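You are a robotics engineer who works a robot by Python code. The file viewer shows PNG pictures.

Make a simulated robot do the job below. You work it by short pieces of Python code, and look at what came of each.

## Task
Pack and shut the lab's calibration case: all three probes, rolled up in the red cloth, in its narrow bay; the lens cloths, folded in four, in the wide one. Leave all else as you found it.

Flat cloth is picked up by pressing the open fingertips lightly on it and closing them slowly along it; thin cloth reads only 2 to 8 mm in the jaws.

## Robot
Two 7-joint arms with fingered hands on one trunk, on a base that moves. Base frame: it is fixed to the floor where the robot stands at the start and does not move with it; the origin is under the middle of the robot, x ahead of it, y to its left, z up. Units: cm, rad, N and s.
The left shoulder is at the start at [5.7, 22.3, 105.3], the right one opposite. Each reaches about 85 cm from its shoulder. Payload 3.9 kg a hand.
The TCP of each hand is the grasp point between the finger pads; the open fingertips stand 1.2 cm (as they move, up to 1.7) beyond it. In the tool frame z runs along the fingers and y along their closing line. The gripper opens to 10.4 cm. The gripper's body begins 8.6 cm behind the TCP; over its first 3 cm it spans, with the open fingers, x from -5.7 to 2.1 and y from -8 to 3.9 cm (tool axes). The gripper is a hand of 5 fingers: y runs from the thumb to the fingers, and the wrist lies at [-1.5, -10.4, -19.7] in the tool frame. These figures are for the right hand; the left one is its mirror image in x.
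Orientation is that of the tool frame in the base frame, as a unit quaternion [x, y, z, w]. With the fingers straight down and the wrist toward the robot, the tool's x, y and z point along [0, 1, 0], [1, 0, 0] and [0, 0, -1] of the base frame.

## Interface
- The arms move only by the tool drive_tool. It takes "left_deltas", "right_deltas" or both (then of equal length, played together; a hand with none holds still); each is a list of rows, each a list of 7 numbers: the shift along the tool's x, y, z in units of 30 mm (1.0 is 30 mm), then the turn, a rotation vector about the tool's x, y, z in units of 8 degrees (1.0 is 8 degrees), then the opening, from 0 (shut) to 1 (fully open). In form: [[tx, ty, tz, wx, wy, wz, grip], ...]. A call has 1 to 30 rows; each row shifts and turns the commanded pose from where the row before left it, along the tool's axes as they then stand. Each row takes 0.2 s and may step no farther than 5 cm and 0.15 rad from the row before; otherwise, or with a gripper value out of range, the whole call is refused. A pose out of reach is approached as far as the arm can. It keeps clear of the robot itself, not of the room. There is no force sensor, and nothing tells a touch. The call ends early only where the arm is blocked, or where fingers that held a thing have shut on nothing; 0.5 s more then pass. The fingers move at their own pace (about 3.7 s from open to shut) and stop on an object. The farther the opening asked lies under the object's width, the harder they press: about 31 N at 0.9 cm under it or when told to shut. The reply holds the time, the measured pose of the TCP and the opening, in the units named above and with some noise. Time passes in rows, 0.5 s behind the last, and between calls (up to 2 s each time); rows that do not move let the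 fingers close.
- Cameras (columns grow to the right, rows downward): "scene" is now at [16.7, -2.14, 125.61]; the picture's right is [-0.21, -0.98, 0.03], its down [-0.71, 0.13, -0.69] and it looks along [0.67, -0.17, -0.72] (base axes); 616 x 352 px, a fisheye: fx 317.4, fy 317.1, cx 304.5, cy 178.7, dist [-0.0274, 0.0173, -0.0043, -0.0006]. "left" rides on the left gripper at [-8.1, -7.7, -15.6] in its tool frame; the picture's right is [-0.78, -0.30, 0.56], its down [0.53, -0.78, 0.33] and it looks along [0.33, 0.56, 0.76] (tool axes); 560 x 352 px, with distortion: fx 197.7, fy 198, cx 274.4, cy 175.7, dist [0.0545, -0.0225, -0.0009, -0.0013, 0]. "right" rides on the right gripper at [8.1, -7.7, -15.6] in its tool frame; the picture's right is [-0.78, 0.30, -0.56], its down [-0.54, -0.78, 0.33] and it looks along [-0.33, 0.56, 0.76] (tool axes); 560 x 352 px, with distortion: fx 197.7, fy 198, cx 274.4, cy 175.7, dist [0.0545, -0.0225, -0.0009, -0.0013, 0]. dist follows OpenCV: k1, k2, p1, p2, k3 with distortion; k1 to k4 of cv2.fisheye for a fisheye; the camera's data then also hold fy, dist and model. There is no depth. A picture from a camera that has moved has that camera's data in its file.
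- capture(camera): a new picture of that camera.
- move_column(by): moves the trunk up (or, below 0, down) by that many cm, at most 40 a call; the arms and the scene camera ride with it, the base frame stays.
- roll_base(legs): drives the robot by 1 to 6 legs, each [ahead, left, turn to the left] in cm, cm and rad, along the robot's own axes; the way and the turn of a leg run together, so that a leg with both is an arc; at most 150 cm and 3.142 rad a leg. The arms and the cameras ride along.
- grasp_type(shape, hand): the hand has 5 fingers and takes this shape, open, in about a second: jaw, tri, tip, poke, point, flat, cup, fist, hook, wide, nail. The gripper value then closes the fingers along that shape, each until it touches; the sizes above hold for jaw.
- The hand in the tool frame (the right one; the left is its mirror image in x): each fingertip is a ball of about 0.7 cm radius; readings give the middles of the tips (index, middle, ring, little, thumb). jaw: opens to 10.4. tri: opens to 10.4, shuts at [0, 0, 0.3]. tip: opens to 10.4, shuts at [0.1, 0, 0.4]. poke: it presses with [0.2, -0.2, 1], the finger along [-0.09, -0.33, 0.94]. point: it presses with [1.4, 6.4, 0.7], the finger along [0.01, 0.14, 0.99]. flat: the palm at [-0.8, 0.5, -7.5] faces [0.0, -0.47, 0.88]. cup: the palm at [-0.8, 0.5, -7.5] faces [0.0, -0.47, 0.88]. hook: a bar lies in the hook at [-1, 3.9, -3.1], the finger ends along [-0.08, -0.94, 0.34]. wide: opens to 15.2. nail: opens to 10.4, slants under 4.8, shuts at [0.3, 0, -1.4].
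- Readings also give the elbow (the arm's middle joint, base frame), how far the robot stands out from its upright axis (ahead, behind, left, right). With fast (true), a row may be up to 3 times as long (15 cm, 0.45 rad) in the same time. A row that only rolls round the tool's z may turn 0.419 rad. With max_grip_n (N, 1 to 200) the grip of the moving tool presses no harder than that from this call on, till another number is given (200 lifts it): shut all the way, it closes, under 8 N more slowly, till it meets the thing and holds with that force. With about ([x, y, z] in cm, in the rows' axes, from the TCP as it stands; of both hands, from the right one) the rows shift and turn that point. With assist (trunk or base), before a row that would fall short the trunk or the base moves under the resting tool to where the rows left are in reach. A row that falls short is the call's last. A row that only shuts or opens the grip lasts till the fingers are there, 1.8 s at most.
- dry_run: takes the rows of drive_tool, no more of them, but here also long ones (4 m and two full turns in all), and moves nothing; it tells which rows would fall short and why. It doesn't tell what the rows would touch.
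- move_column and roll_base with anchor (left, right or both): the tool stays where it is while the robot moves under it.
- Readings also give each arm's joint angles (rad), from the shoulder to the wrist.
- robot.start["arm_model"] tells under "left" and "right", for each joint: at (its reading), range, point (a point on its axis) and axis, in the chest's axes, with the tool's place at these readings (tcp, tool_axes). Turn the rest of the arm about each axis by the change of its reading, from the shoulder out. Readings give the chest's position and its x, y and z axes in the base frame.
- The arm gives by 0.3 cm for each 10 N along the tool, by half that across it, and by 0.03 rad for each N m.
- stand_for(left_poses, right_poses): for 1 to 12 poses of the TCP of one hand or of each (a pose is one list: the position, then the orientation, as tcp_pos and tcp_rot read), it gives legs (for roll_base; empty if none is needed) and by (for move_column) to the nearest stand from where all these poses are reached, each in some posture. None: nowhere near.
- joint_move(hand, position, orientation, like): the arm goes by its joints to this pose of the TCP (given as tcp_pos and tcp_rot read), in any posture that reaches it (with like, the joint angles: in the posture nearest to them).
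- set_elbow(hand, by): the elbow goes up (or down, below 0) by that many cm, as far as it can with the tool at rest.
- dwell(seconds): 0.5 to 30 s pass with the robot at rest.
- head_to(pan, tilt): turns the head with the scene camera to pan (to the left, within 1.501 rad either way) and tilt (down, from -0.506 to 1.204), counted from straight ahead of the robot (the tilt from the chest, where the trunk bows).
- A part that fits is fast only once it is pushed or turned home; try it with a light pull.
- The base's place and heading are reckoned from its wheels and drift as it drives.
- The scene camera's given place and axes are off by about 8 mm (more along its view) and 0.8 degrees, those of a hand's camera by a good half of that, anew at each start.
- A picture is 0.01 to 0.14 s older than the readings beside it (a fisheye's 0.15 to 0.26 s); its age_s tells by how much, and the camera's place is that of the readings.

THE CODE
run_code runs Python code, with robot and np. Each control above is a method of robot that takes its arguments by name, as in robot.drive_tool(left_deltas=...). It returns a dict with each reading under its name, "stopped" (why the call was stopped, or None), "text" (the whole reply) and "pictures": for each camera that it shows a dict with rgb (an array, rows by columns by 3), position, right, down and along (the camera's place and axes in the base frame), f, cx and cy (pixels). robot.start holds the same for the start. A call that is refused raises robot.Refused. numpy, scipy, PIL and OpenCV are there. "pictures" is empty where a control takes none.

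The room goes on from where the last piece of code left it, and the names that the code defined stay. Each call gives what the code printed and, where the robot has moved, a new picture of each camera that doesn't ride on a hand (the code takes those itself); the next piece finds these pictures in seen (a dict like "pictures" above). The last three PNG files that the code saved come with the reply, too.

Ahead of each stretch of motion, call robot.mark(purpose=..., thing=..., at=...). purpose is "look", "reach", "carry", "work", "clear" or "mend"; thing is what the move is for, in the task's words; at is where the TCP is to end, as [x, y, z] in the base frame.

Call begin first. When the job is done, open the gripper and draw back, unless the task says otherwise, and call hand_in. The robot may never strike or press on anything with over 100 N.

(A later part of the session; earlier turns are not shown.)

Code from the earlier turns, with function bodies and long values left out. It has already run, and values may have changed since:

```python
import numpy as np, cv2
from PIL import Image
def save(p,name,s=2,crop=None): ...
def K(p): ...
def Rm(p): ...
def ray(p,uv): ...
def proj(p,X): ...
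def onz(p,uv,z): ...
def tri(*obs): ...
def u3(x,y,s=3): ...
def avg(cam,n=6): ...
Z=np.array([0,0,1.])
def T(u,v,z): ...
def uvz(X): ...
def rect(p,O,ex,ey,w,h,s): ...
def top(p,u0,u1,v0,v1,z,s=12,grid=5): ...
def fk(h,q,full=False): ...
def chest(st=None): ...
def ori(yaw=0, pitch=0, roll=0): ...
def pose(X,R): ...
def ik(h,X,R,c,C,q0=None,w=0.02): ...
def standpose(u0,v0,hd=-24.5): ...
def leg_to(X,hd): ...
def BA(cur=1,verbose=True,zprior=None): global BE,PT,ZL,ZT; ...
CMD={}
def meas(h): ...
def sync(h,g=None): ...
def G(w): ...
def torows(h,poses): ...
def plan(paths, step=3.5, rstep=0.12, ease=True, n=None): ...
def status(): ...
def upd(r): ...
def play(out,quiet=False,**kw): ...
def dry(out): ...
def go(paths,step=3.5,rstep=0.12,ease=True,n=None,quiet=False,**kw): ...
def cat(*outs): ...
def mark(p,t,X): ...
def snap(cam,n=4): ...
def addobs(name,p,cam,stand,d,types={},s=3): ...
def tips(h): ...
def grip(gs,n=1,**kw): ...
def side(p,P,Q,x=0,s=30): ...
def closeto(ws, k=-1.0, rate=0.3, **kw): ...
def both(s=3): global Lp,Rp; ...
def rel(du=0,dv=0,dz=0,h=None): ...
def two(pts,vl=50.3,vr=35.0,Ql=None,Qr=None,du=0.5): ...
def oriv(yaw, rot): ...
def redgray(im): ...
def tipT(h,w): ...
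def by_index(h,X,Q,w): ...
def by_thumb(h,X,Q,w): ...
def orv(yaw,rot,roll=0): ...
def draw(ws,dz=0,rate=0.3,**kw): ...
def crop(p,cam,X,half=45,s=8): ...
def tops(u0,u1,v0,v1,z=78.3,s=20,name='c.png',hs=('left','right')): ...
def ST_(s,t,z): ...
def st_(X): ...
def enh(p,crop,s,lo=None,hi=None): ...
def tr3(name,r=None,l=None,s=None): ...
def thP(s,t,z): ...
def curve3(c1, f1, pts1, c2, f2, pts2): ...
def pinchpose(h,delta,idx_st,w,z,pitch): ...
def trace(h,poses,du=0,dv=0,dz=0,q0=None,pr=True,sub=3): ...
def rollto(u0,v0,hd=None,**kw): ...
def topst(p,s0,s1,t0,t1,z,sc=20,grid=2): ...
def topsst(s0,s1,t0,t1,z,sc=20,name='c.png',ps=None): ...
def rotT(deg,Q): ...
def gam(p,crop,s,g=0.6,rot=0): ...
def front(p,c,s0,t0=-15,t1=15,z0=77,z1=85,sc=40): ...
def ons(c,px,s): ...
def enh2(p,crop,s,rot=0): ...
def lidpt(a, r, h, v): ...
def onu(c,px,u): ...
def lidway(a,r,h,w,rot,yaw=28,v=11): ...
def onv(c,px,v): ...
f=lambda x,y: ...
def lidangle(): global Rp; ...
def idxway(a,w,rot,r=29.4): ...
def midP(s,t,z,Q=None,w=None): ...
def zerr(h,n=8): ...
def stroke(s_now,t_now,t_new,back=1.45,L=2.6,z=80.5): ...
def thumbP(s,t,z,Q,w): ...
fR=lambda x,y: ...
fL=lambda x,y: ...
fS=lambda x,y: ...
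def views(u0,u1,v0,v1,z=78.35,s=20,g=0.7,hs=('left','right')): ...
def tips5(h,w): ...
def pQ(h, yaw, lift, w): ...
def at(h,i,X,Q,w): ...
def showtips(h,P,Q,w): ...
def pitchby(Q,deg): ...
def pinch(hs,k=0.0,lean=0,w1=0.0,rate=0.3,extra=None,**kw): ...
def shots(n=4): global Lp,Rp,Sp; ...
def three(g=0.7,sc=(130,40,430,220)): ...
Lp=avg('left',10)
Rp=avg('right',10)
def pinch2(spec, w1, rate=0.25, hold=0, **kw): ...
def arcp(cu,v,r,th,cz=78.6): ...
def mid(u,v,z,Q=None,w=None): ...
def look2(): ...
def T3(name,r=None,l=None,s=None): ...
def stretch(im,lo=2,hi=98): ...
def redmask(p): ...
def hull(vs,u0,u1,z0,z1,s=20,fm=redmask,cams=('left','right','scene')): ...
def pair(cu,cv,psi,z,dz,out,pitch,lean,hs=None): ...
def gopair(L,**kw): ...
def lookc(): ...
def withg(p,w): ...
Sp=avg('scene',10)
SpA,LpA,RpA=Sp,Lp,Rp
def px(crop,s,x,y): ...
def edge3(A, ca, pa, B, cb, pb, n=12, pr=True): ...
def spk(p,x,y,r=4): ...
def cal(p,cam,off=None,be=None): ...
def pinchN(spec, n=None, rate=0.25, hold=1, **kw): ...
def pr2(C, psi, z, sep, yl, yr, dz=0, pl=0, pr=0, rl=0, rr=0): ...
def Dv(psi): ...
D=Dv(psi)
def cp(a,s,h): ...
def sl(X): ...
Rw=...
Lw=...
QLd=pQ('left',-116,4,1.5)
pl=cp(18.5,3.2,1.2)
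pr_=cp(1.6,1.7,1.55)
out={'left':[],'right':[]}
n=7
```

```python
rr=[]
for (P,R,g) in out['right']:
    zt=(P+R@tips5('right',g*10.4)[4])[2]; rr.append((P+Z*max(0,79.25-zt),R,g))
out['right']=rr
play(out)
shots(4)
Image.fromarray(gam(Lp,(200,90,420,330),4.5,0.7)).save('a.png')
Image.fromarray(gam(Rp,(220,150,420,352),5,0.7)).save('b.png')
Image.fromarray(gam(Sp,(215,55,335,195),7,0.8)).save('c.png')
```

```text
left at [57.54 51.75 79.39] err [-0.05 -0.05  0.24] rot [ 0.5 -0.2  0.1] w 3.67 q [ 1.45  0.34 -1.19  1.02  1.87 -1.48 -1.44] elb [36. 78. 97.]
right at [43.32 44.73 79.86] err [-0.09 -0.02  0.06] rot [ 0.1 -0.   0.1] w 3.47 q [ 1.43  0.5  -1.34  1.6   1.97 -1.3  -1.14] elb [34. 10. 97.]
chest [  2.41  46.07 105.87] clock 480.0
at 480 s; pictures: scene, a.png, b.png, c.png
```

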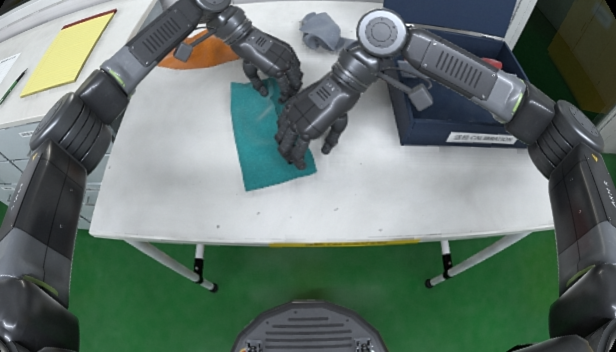

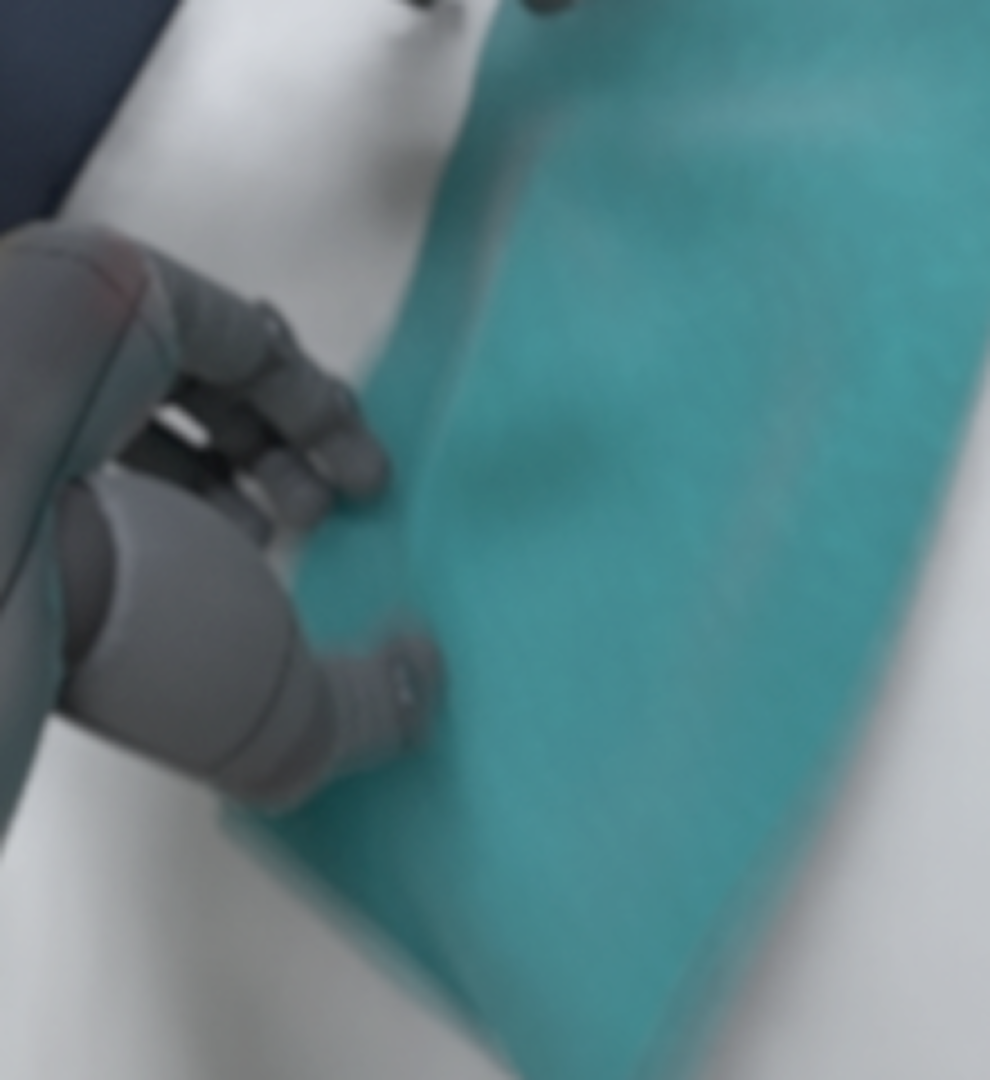

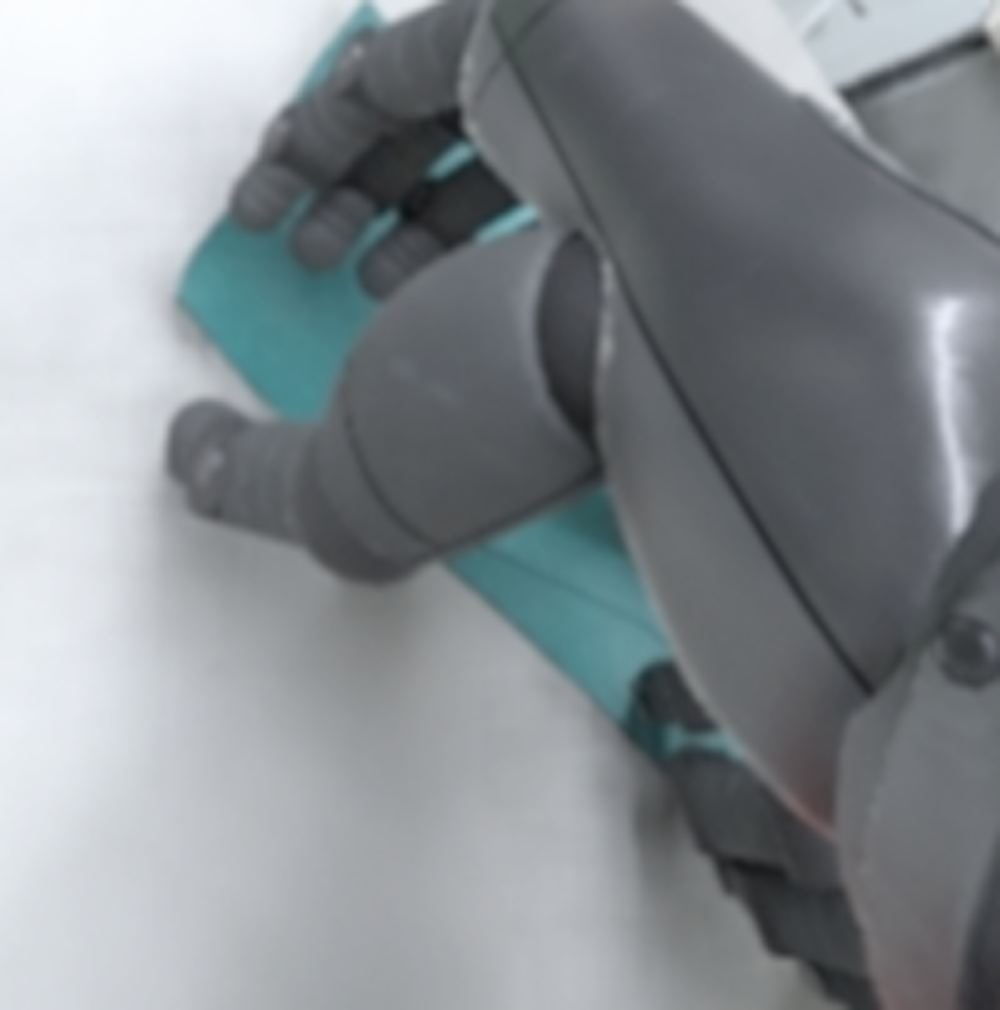

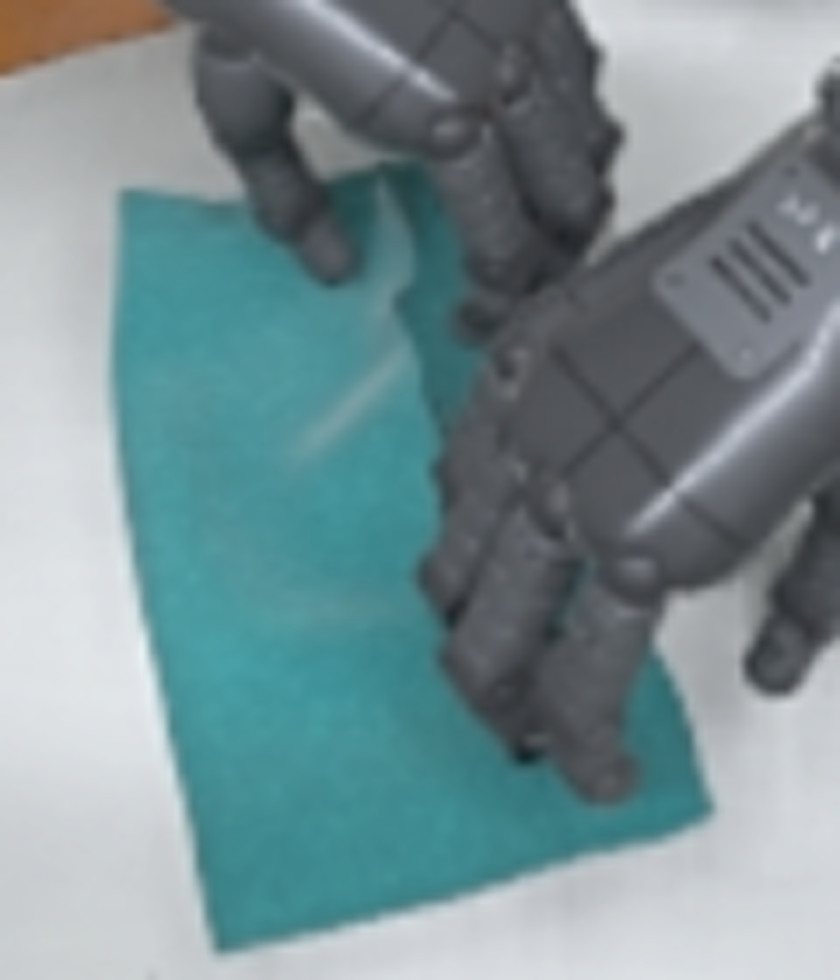

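```python
shots(6)
Image.fromarray(gam(Lp,(200,130,420,352),4.5,0.7)).save('a.png')
q=dict(Lp); q['rgb']=((Lp['rgb']/255.)**0.7*255).astype(np.uint8); Image.fromarray(top(cal(q,'left'),44,68,42,66,78.5,40,2)).save('b.png')
Image.fromarray(top(cal(Sp,'scene'),34,68,38,68,78.5,28,2)).save('c.png')
```

```text
at 481 s; pictures: a.png, b.png, c.png
```

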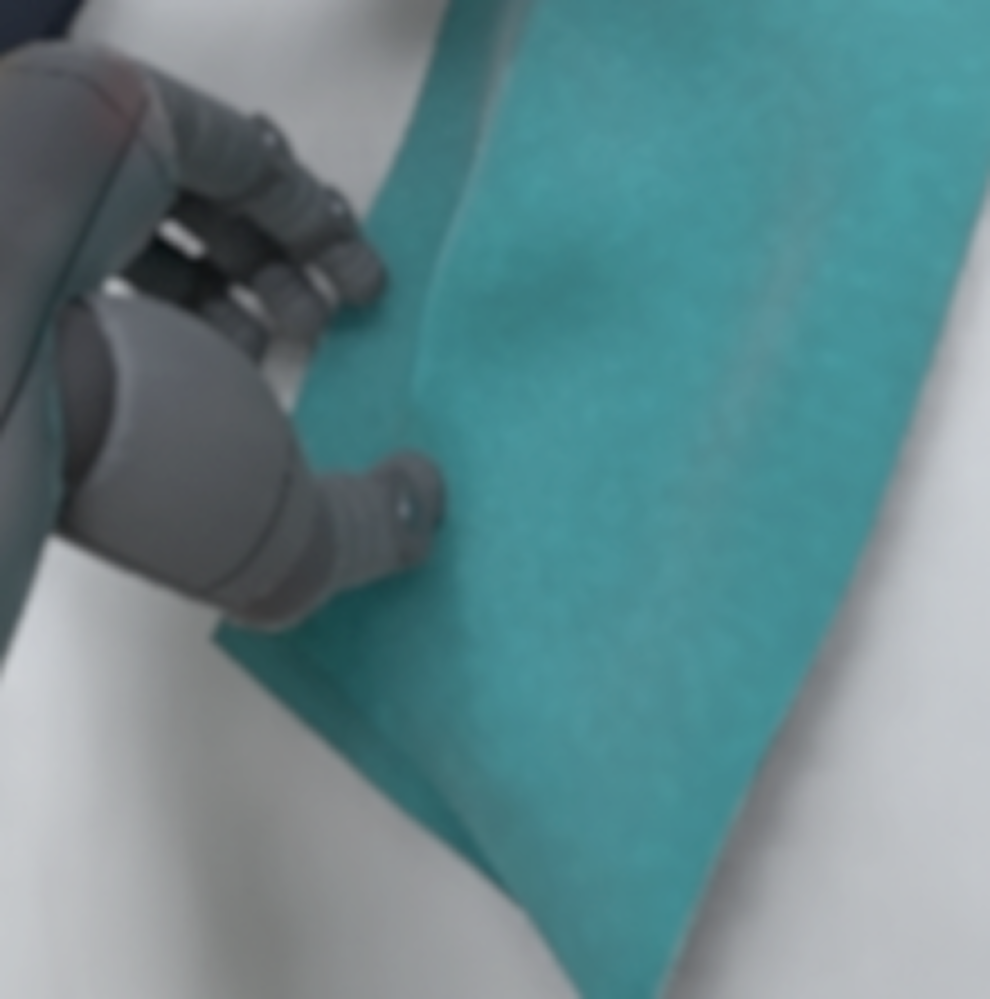

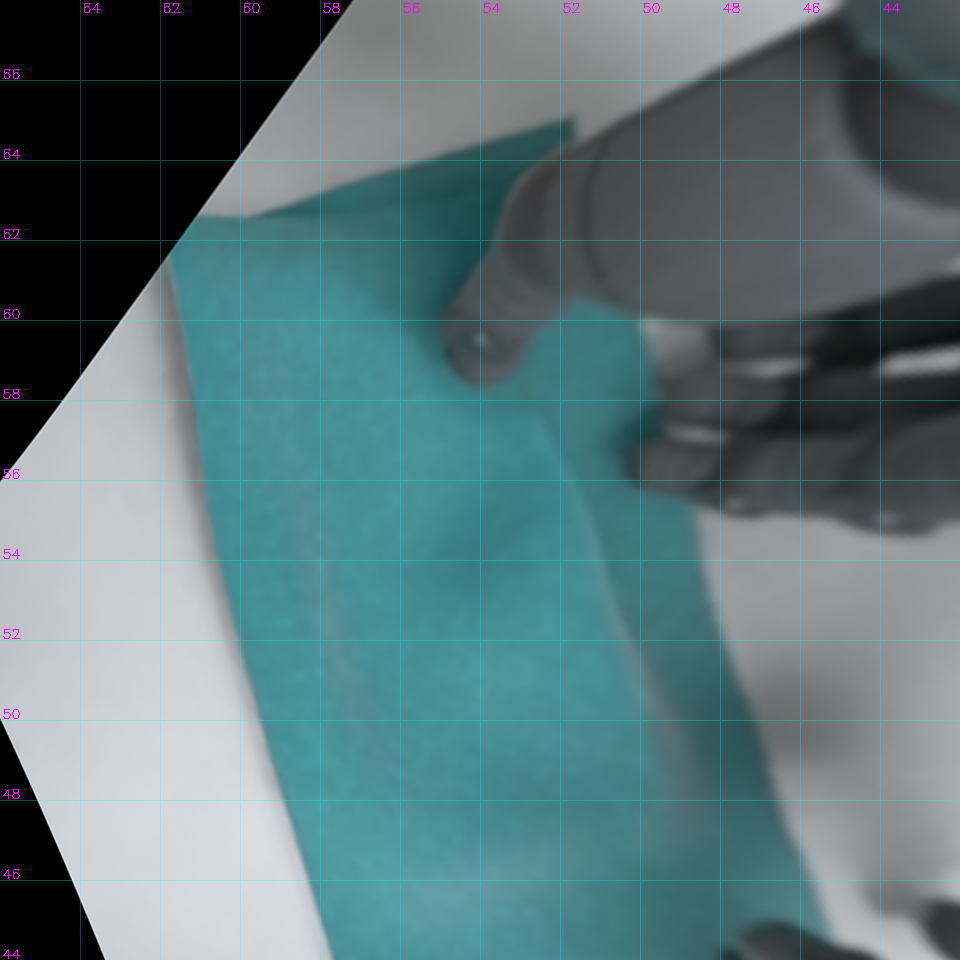

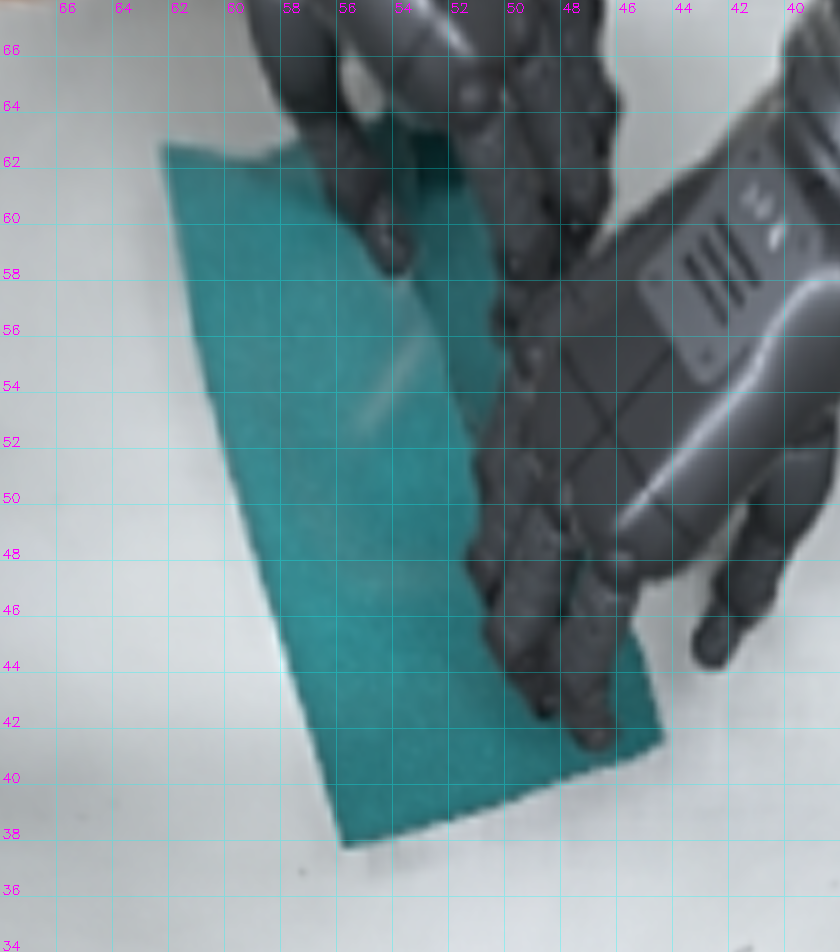

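```python
mark('clear','teal lens cloth',T(44,47,89))
go({'left':[(rel(0,0,2.5,'left'),None,None),(T(64,60,88),ori(-100),G(4))],'right':[(rel(0,0,2.5,'right'),ori(116,3),None),(T(43,46,88.5),ori(50),G(6))]},step=3,rstep=0.14)
shots(6); views(34,68,38,68,78.5,28,0.8,hs=())
```

```text
left at [64.   60.01 88.  ] err [-0.    0.01  0.  ] rot [0.2 0.  0.1] w 3.89 q [ 1.66  0.32 -1.18  0.66  1.87 -1.63 -1.37] elb [ 38.  77. 104.]
right at [42.93 46.06 88.55] err [-0.07  0.06  0.05] rot [ 0.   0.1 -0. ] w 5.93 q [ 1.73  0.59 -1.45  2.14  1.21 -1.17  0.74] elb [ 34.   7. 105.]
chest [  2.49  46.11 105.83] clock 483.8
at 484 s; pictures: scene, a.png, b.png, c.png
```

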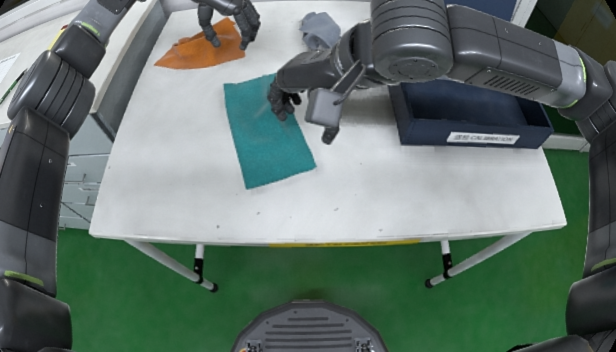

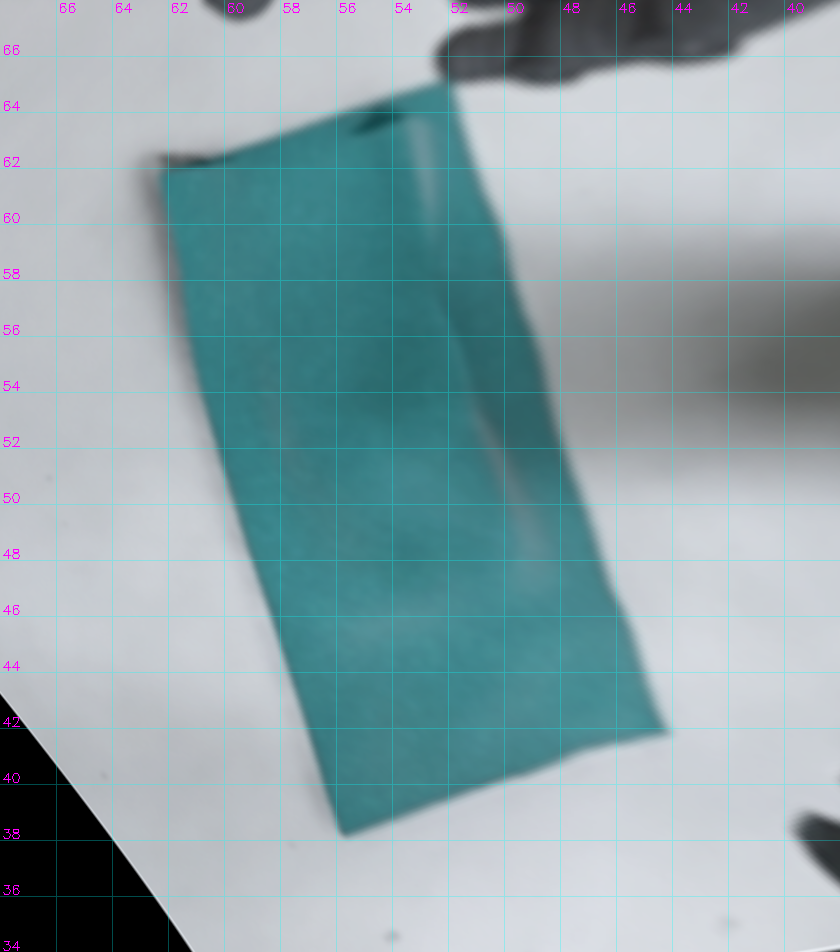

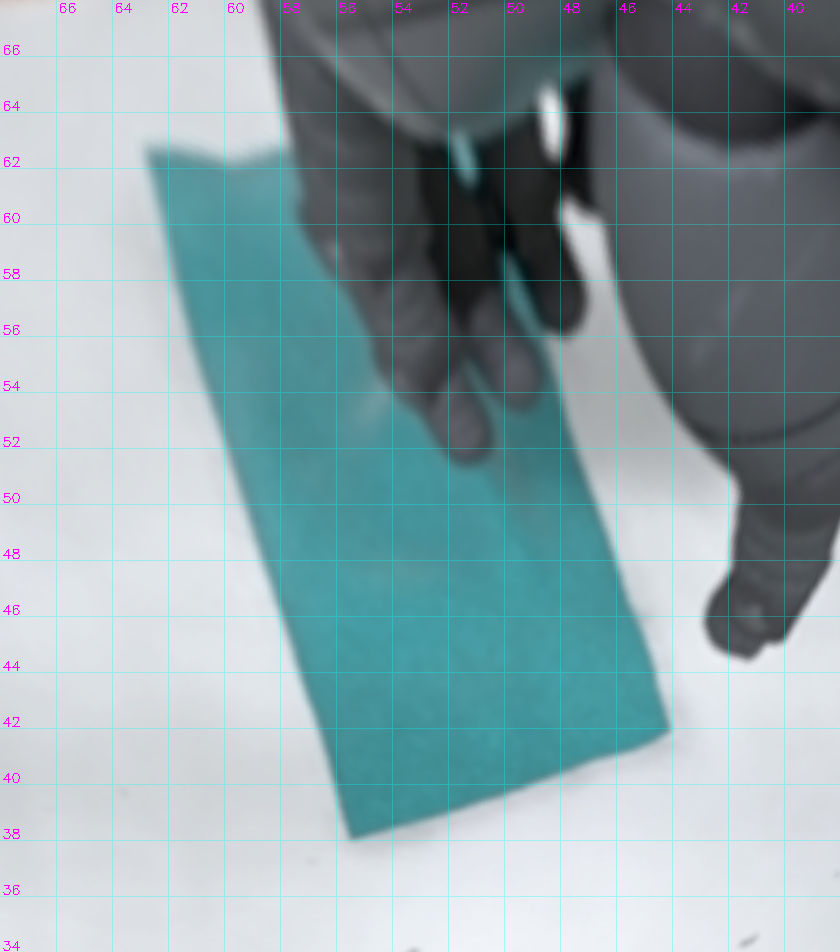

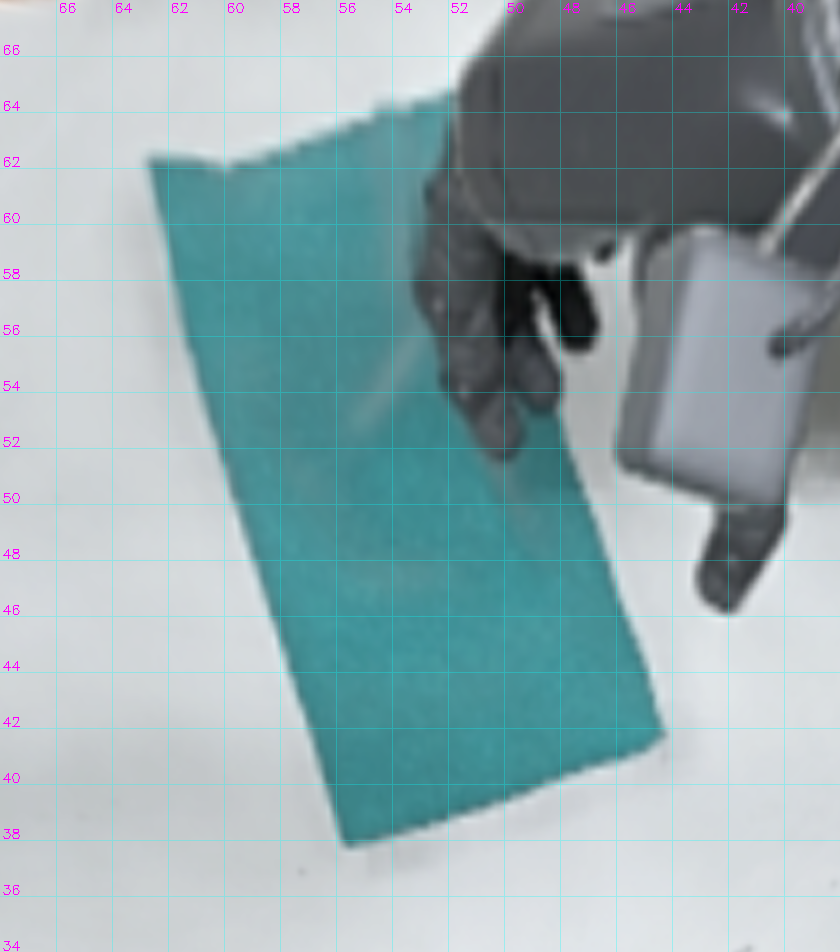

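```python
shots(10)
def enh(p,crop,s,lo=1,hi=99,ch=1):
    im=p['rgb'][crop[1]:crop[3],crop[0]:crop[2]].astype(np.float32); m=(im[...,1]-im[...,0]>15)|(im[...,0]-im[...,2]>25); g=im.mean(2)
    if m.sum()<20: m=np.ones_like(m)
    a,b=np.percentile(g[m],lo),np.percentile(g[m],hi); g=np.clip((g-a)/(b-a),0,1)*255
    return cv2.resize(g.astype(np.uint8),None,fx=s,fy=s,interpolation=cv2.INTER_CUBIC)
print(proj(cal(Lp,'left'),T(64,53,78.4)),proj(cal(Lp,'left'),T(42,45,78.4)),proj(cal(Lp,'left'),T(62,62,78.4)))
Image.fromarray(enh(Lp,(265,70,385,250),6,0.5,90)).save('a.png')
Image.fromarray(gam(Lp,(265,150,365,250),10,0.8)).save('b.png')
```

```text
[293.05 187.32] [373.87  54.42] [339.98 227.74]
at 484 s; pictures: a.png, b.png
```

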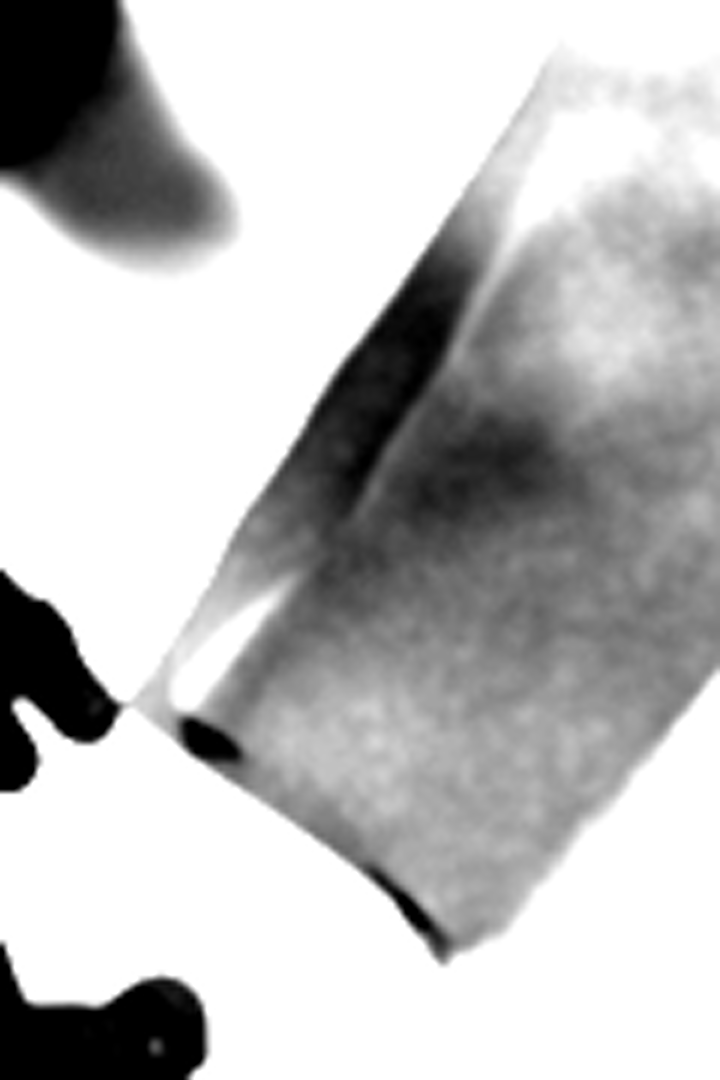

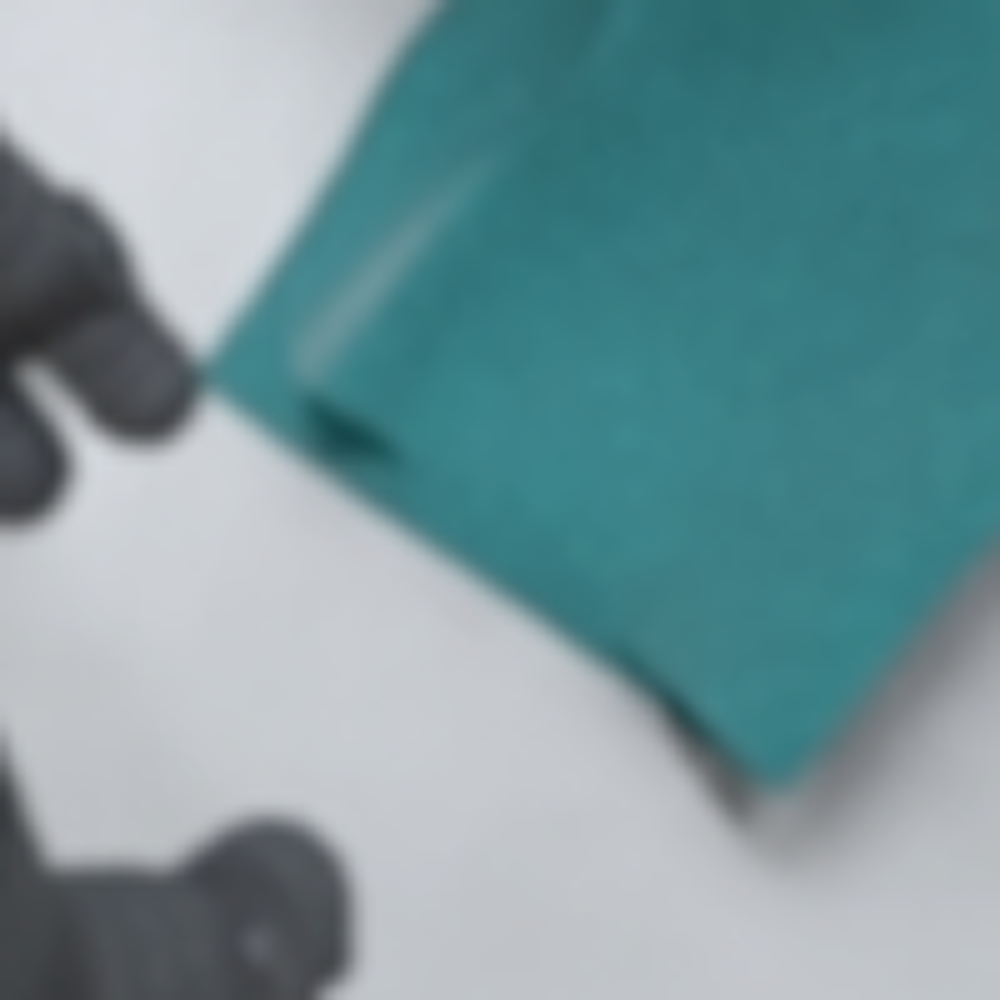

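```python
Image.fromarray(top(cal(Sp,'scene'),62,94,54,88,78.5,28,2)).save('a.png')
Image.fromarray(top(cal(LpA,'left'),62,94,54,88,78.5,28,2)).save('b.png')
Image.fromarray(top(cal(RpA,'right'),62,94,54,88,78.5,28,2)).save('c.png')
```

```text
at 484 s; pictures: a.png, b.png, c.png
```

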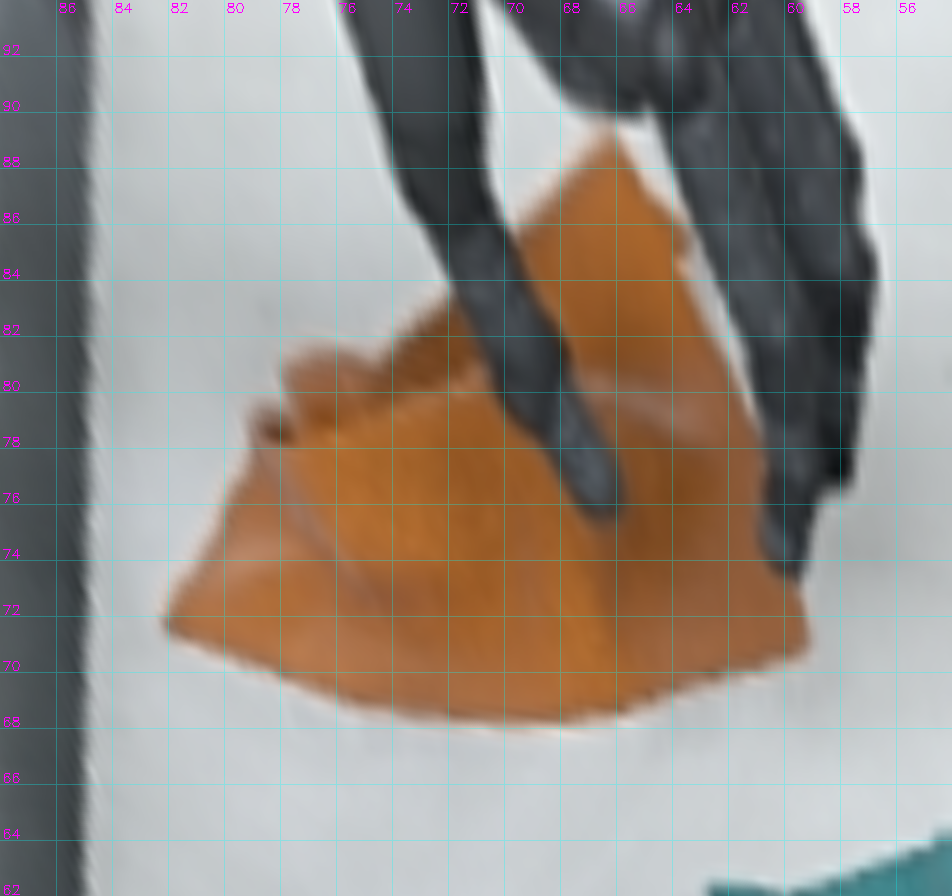

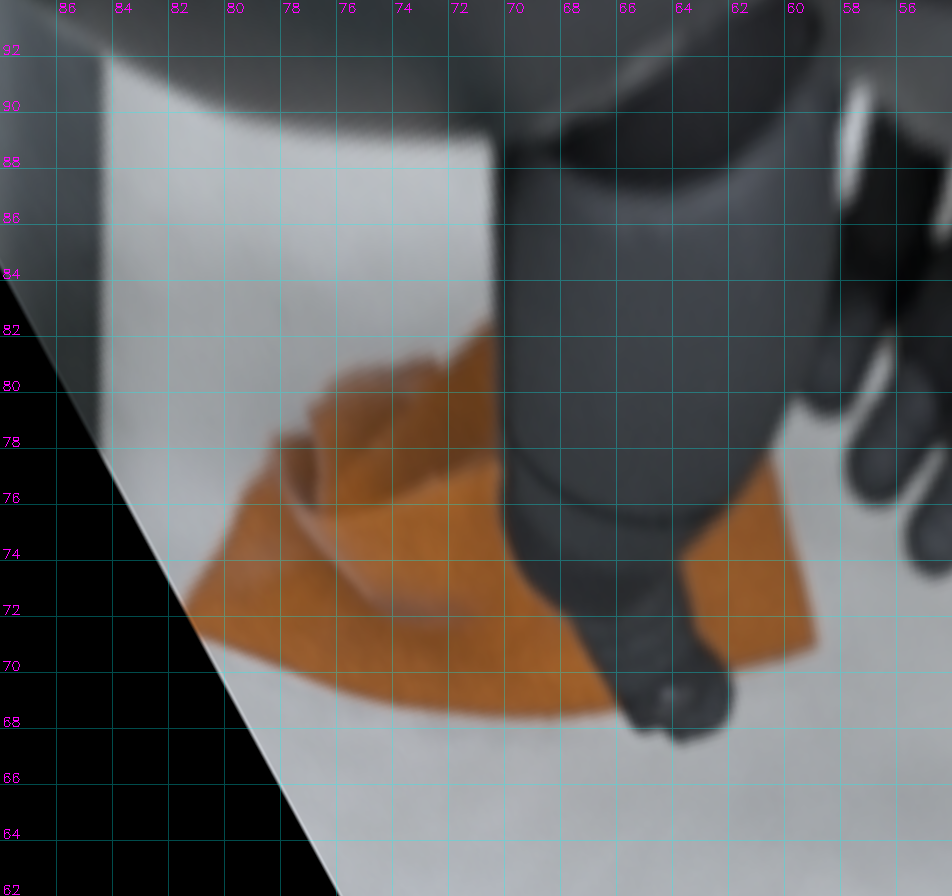

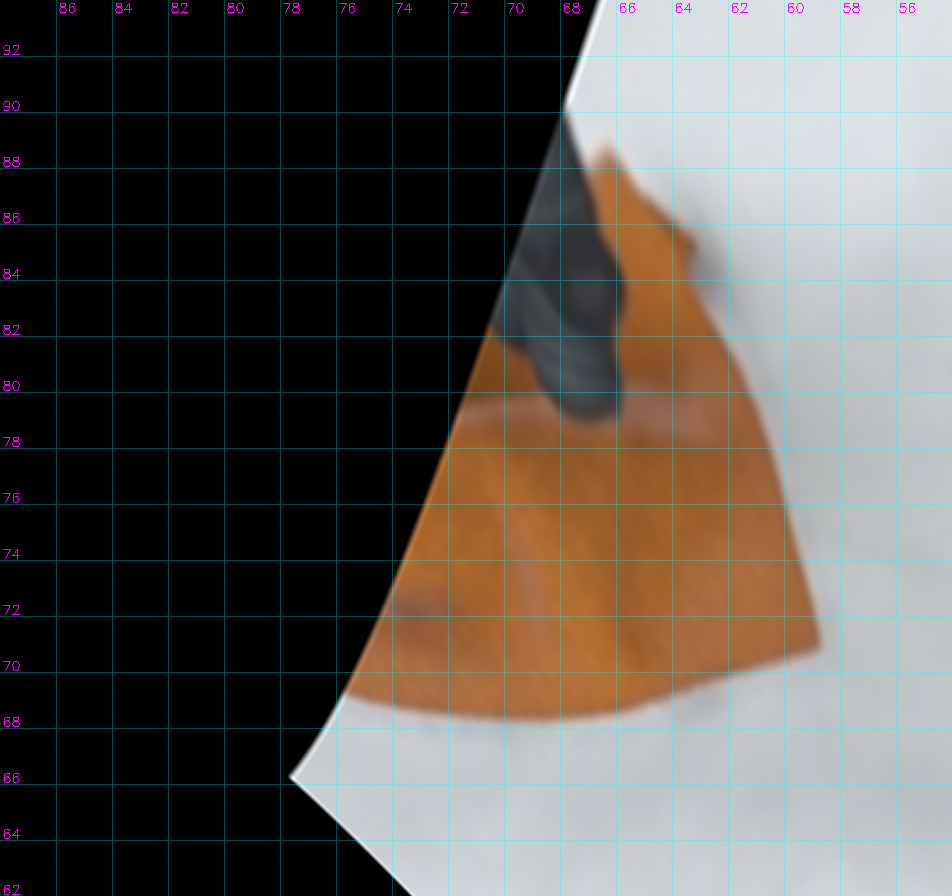

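```python
w2=6.8; Q2=pQ('right',16.5,1,w2); C2=np.array([51.7,53.5])+0.4*Dv(16.5)
t_=tips5('right',w2)@Q2.T; P2=T(*C2,78.65); P2=P2-Z*t_[4,2]-( (t_[0]+t_[4])/2@Q2[:,1])*Q2[:,1]*np.array([1,1,0])
showtips('right',P2,Q2,w2); print(tips5('right',w2), 'measured now', (uvz(tips('right'))).round(1))
c_now,C_now=chest()
print(trace('left',[(CMD['left'][0],CMD['left'][1]),(T(67,75,90),ori(-30))]))
print(trace('right',[(CMD['right'][0],CMD['right'][1]),(P2+Z*2,Q2),(P2+Z*14,Q2),(T(54,30,96),ori(60)),(T(54.5,0,94),ori(90)),(T(54.5,-1,88),ori(90,-10)),(T(54.5,7,80.5),ori(90,-28))]))
mark('reach','teal lens cloth',P2)
go({'left':[(T(65.5,68,90),ori(-65),None),(T(67,75,90),ori(-30),G(4))],'right':[(T(47.5,50,87),ori(30),G(w2)),(P2+Z*2,Q2,G(w2))]},step=2.5,rstep=0.13)
shots(6); views(34,68,38,68,78.5,28,0.8,hs=('right',))
```

```text
right [51.62 53.89 79.  ] [[55.4, 55.6, 78.6], [55.9, 54.0, 78.7], [56.4, 52.4, 79.1], [57.0, 51.1, 80.3], [47.6, 52.7, 78.6]]
[[ 0.6   4.1   0.4 ]
 [-1.1   4.12  0.4 ]
 [-2.75  4.15  0.05]
 [-4.2   4.4  -1.2 ]
 [ 0.   -4.18  0.28]] measured now [[44.9 49.3 88.1]
 [46.1 48.2 88.1]
 [47.4 47.1 88.6]
 [48.8 46.4 89.7]
 [40.5 43.2 88.3]]
   left [64. 60. 88.] [ 1.66  0.31 -1.18  0.64  1.87 -1.63 -1.39] err 0.00
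   left [67. 75. 90.] [ 1.62  0.79 -1.21  1.2   1.49 -1.16 -0.16] err 0.00
(np.float64(0.0), np.float64(0.38))
   right [43. 46. 88.] [ 1.73  0.6  -1.45  2.13  1.21 -1.17  0.73] err 0.00
   right [52. 54. 81.] [ 1.61  0.19 -1.57  1.72  0.8  -1.38  1.3 ] err 0.00
   right [52. 54. 93.] [ 1.8   0.18 -1.41  1.71  1.02 -1.52  1.21] err 0.00
   right [54. 30. 96.] [ 1.64  0.82 -1.1   1.67  1.68 -1.34 -0.21] err 0.00
   right [55.  0. 94.] [ 1.73  0.88 -1.06  0.65  1.83 -1.97 -1.63] err 0.01
   right [54. -1. 88.] [ 1.61  0.94 -1.11  0.84  1.76 -1.83 -1.61] err 0.00
   right [55.  7. 80.] [ 1.48  0.93 -1.23  1.3   1.53 -1.61 -1.22] err 0.00
(np.float64(0.01), np.float64(0.03))
left at [66.95 75.04 90.06] err [-0.05  0.04  0.06] rot [-0.2  0.1  0.1] w 3.89 q [ 1.66  0.81 -1.28  1.21  1.53 -1.13 -0.15] elb [ 30.  91. 104.]
right at [51.54 53.99 81.  ] err [-0.08  0.09  0.  ] rot [-0.3 -0.2  0.1] w 6.84 q [ 1.62  0.19 -1.59  1.73  0.81 -1.37  1.32] elb [ 38.  20. 102.]
chest [  2.4   46.26 106.02] clock 487.1
at 487 s; pictures: scene, a.png, b.png, c.png
```

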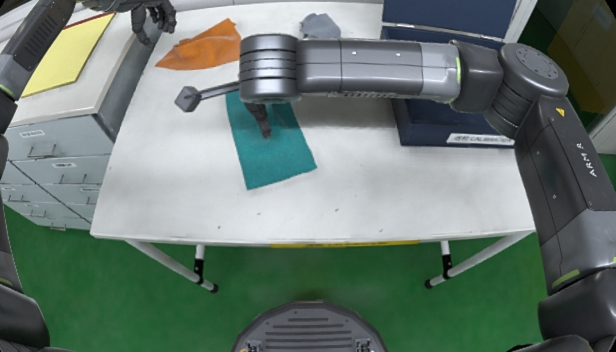

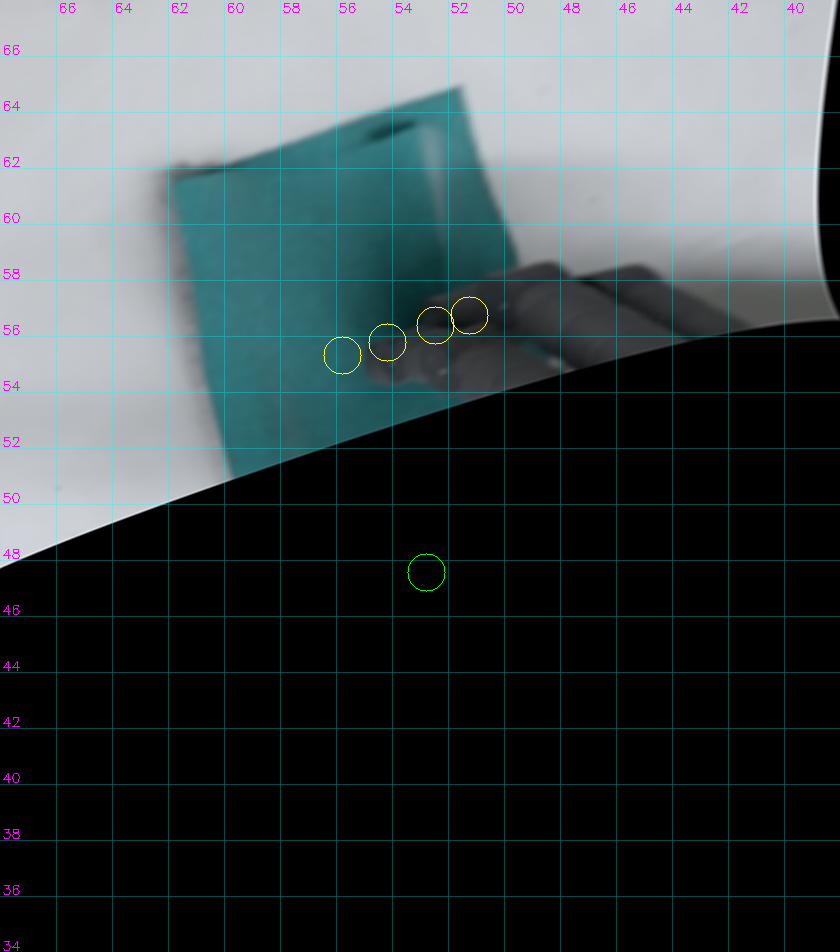

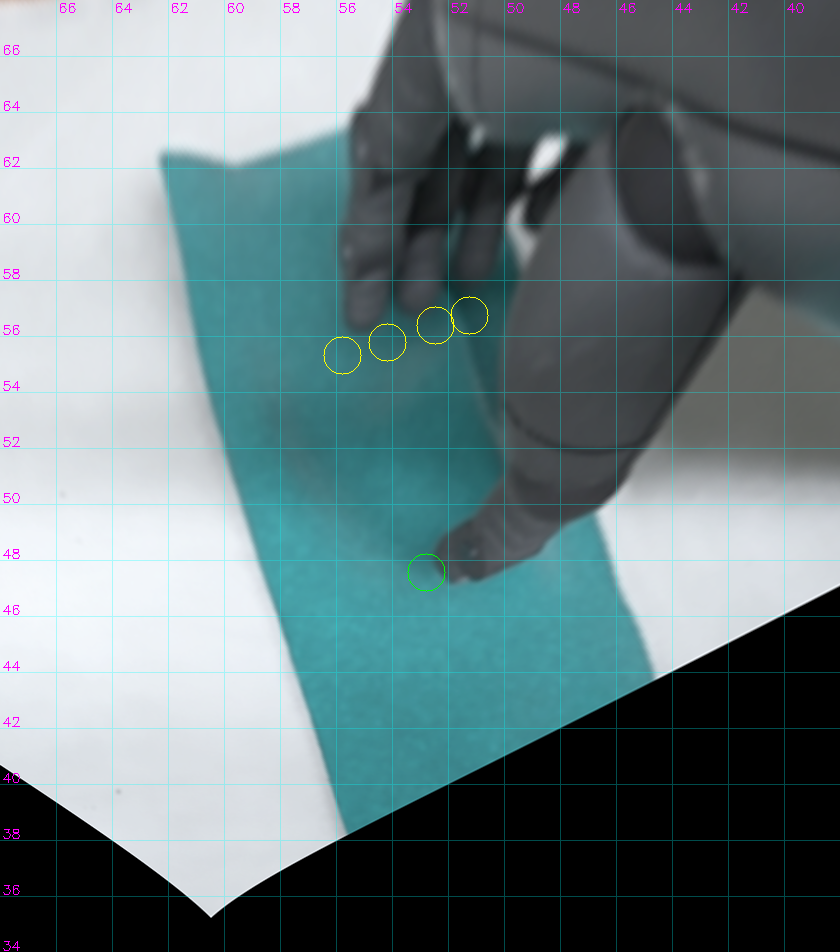

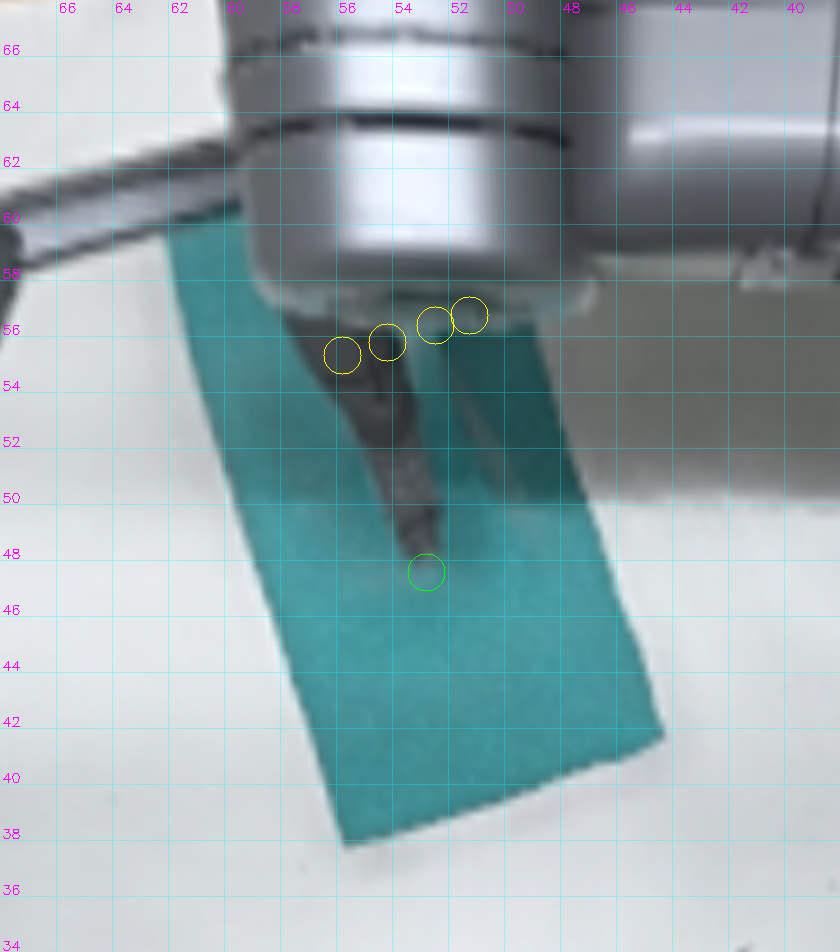

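```python
go({'right':[(P2,Q2,None)]},n=3,quiet=True)
mark('work','teal lens cloth (second fold)',P2)
pinchN({'right':(0,0,0)},rate=0.33,hold=1,max_grip_n=15)
shots(4); views(34,68,38,68,78.5,28,0.8,hs=('right',))
```

```text
left at [66.93 75.02 90.09] err [-0.07  0.02  0.09] rot [-0.1  0.1  0.1] w 3.89 q [ 1.66  0.81 -1.28  1.21  1.53 -1.13 -0.15] elb [ 30.  91. 104.]
right at [51.6  54.   79.25] err [-0.02  0.11  0.25] rot [-0.2 -0.3  0.1] w 1.27 q [ 1.59  0.19 -1.61  1.72  0.77 -1.35  1.33] elb [ 38.  20. 101.]
chest [  2.35  46.25 106.03] clock 497.1
at 497 s; pictures: scene, a.png, b.png, c.png
```

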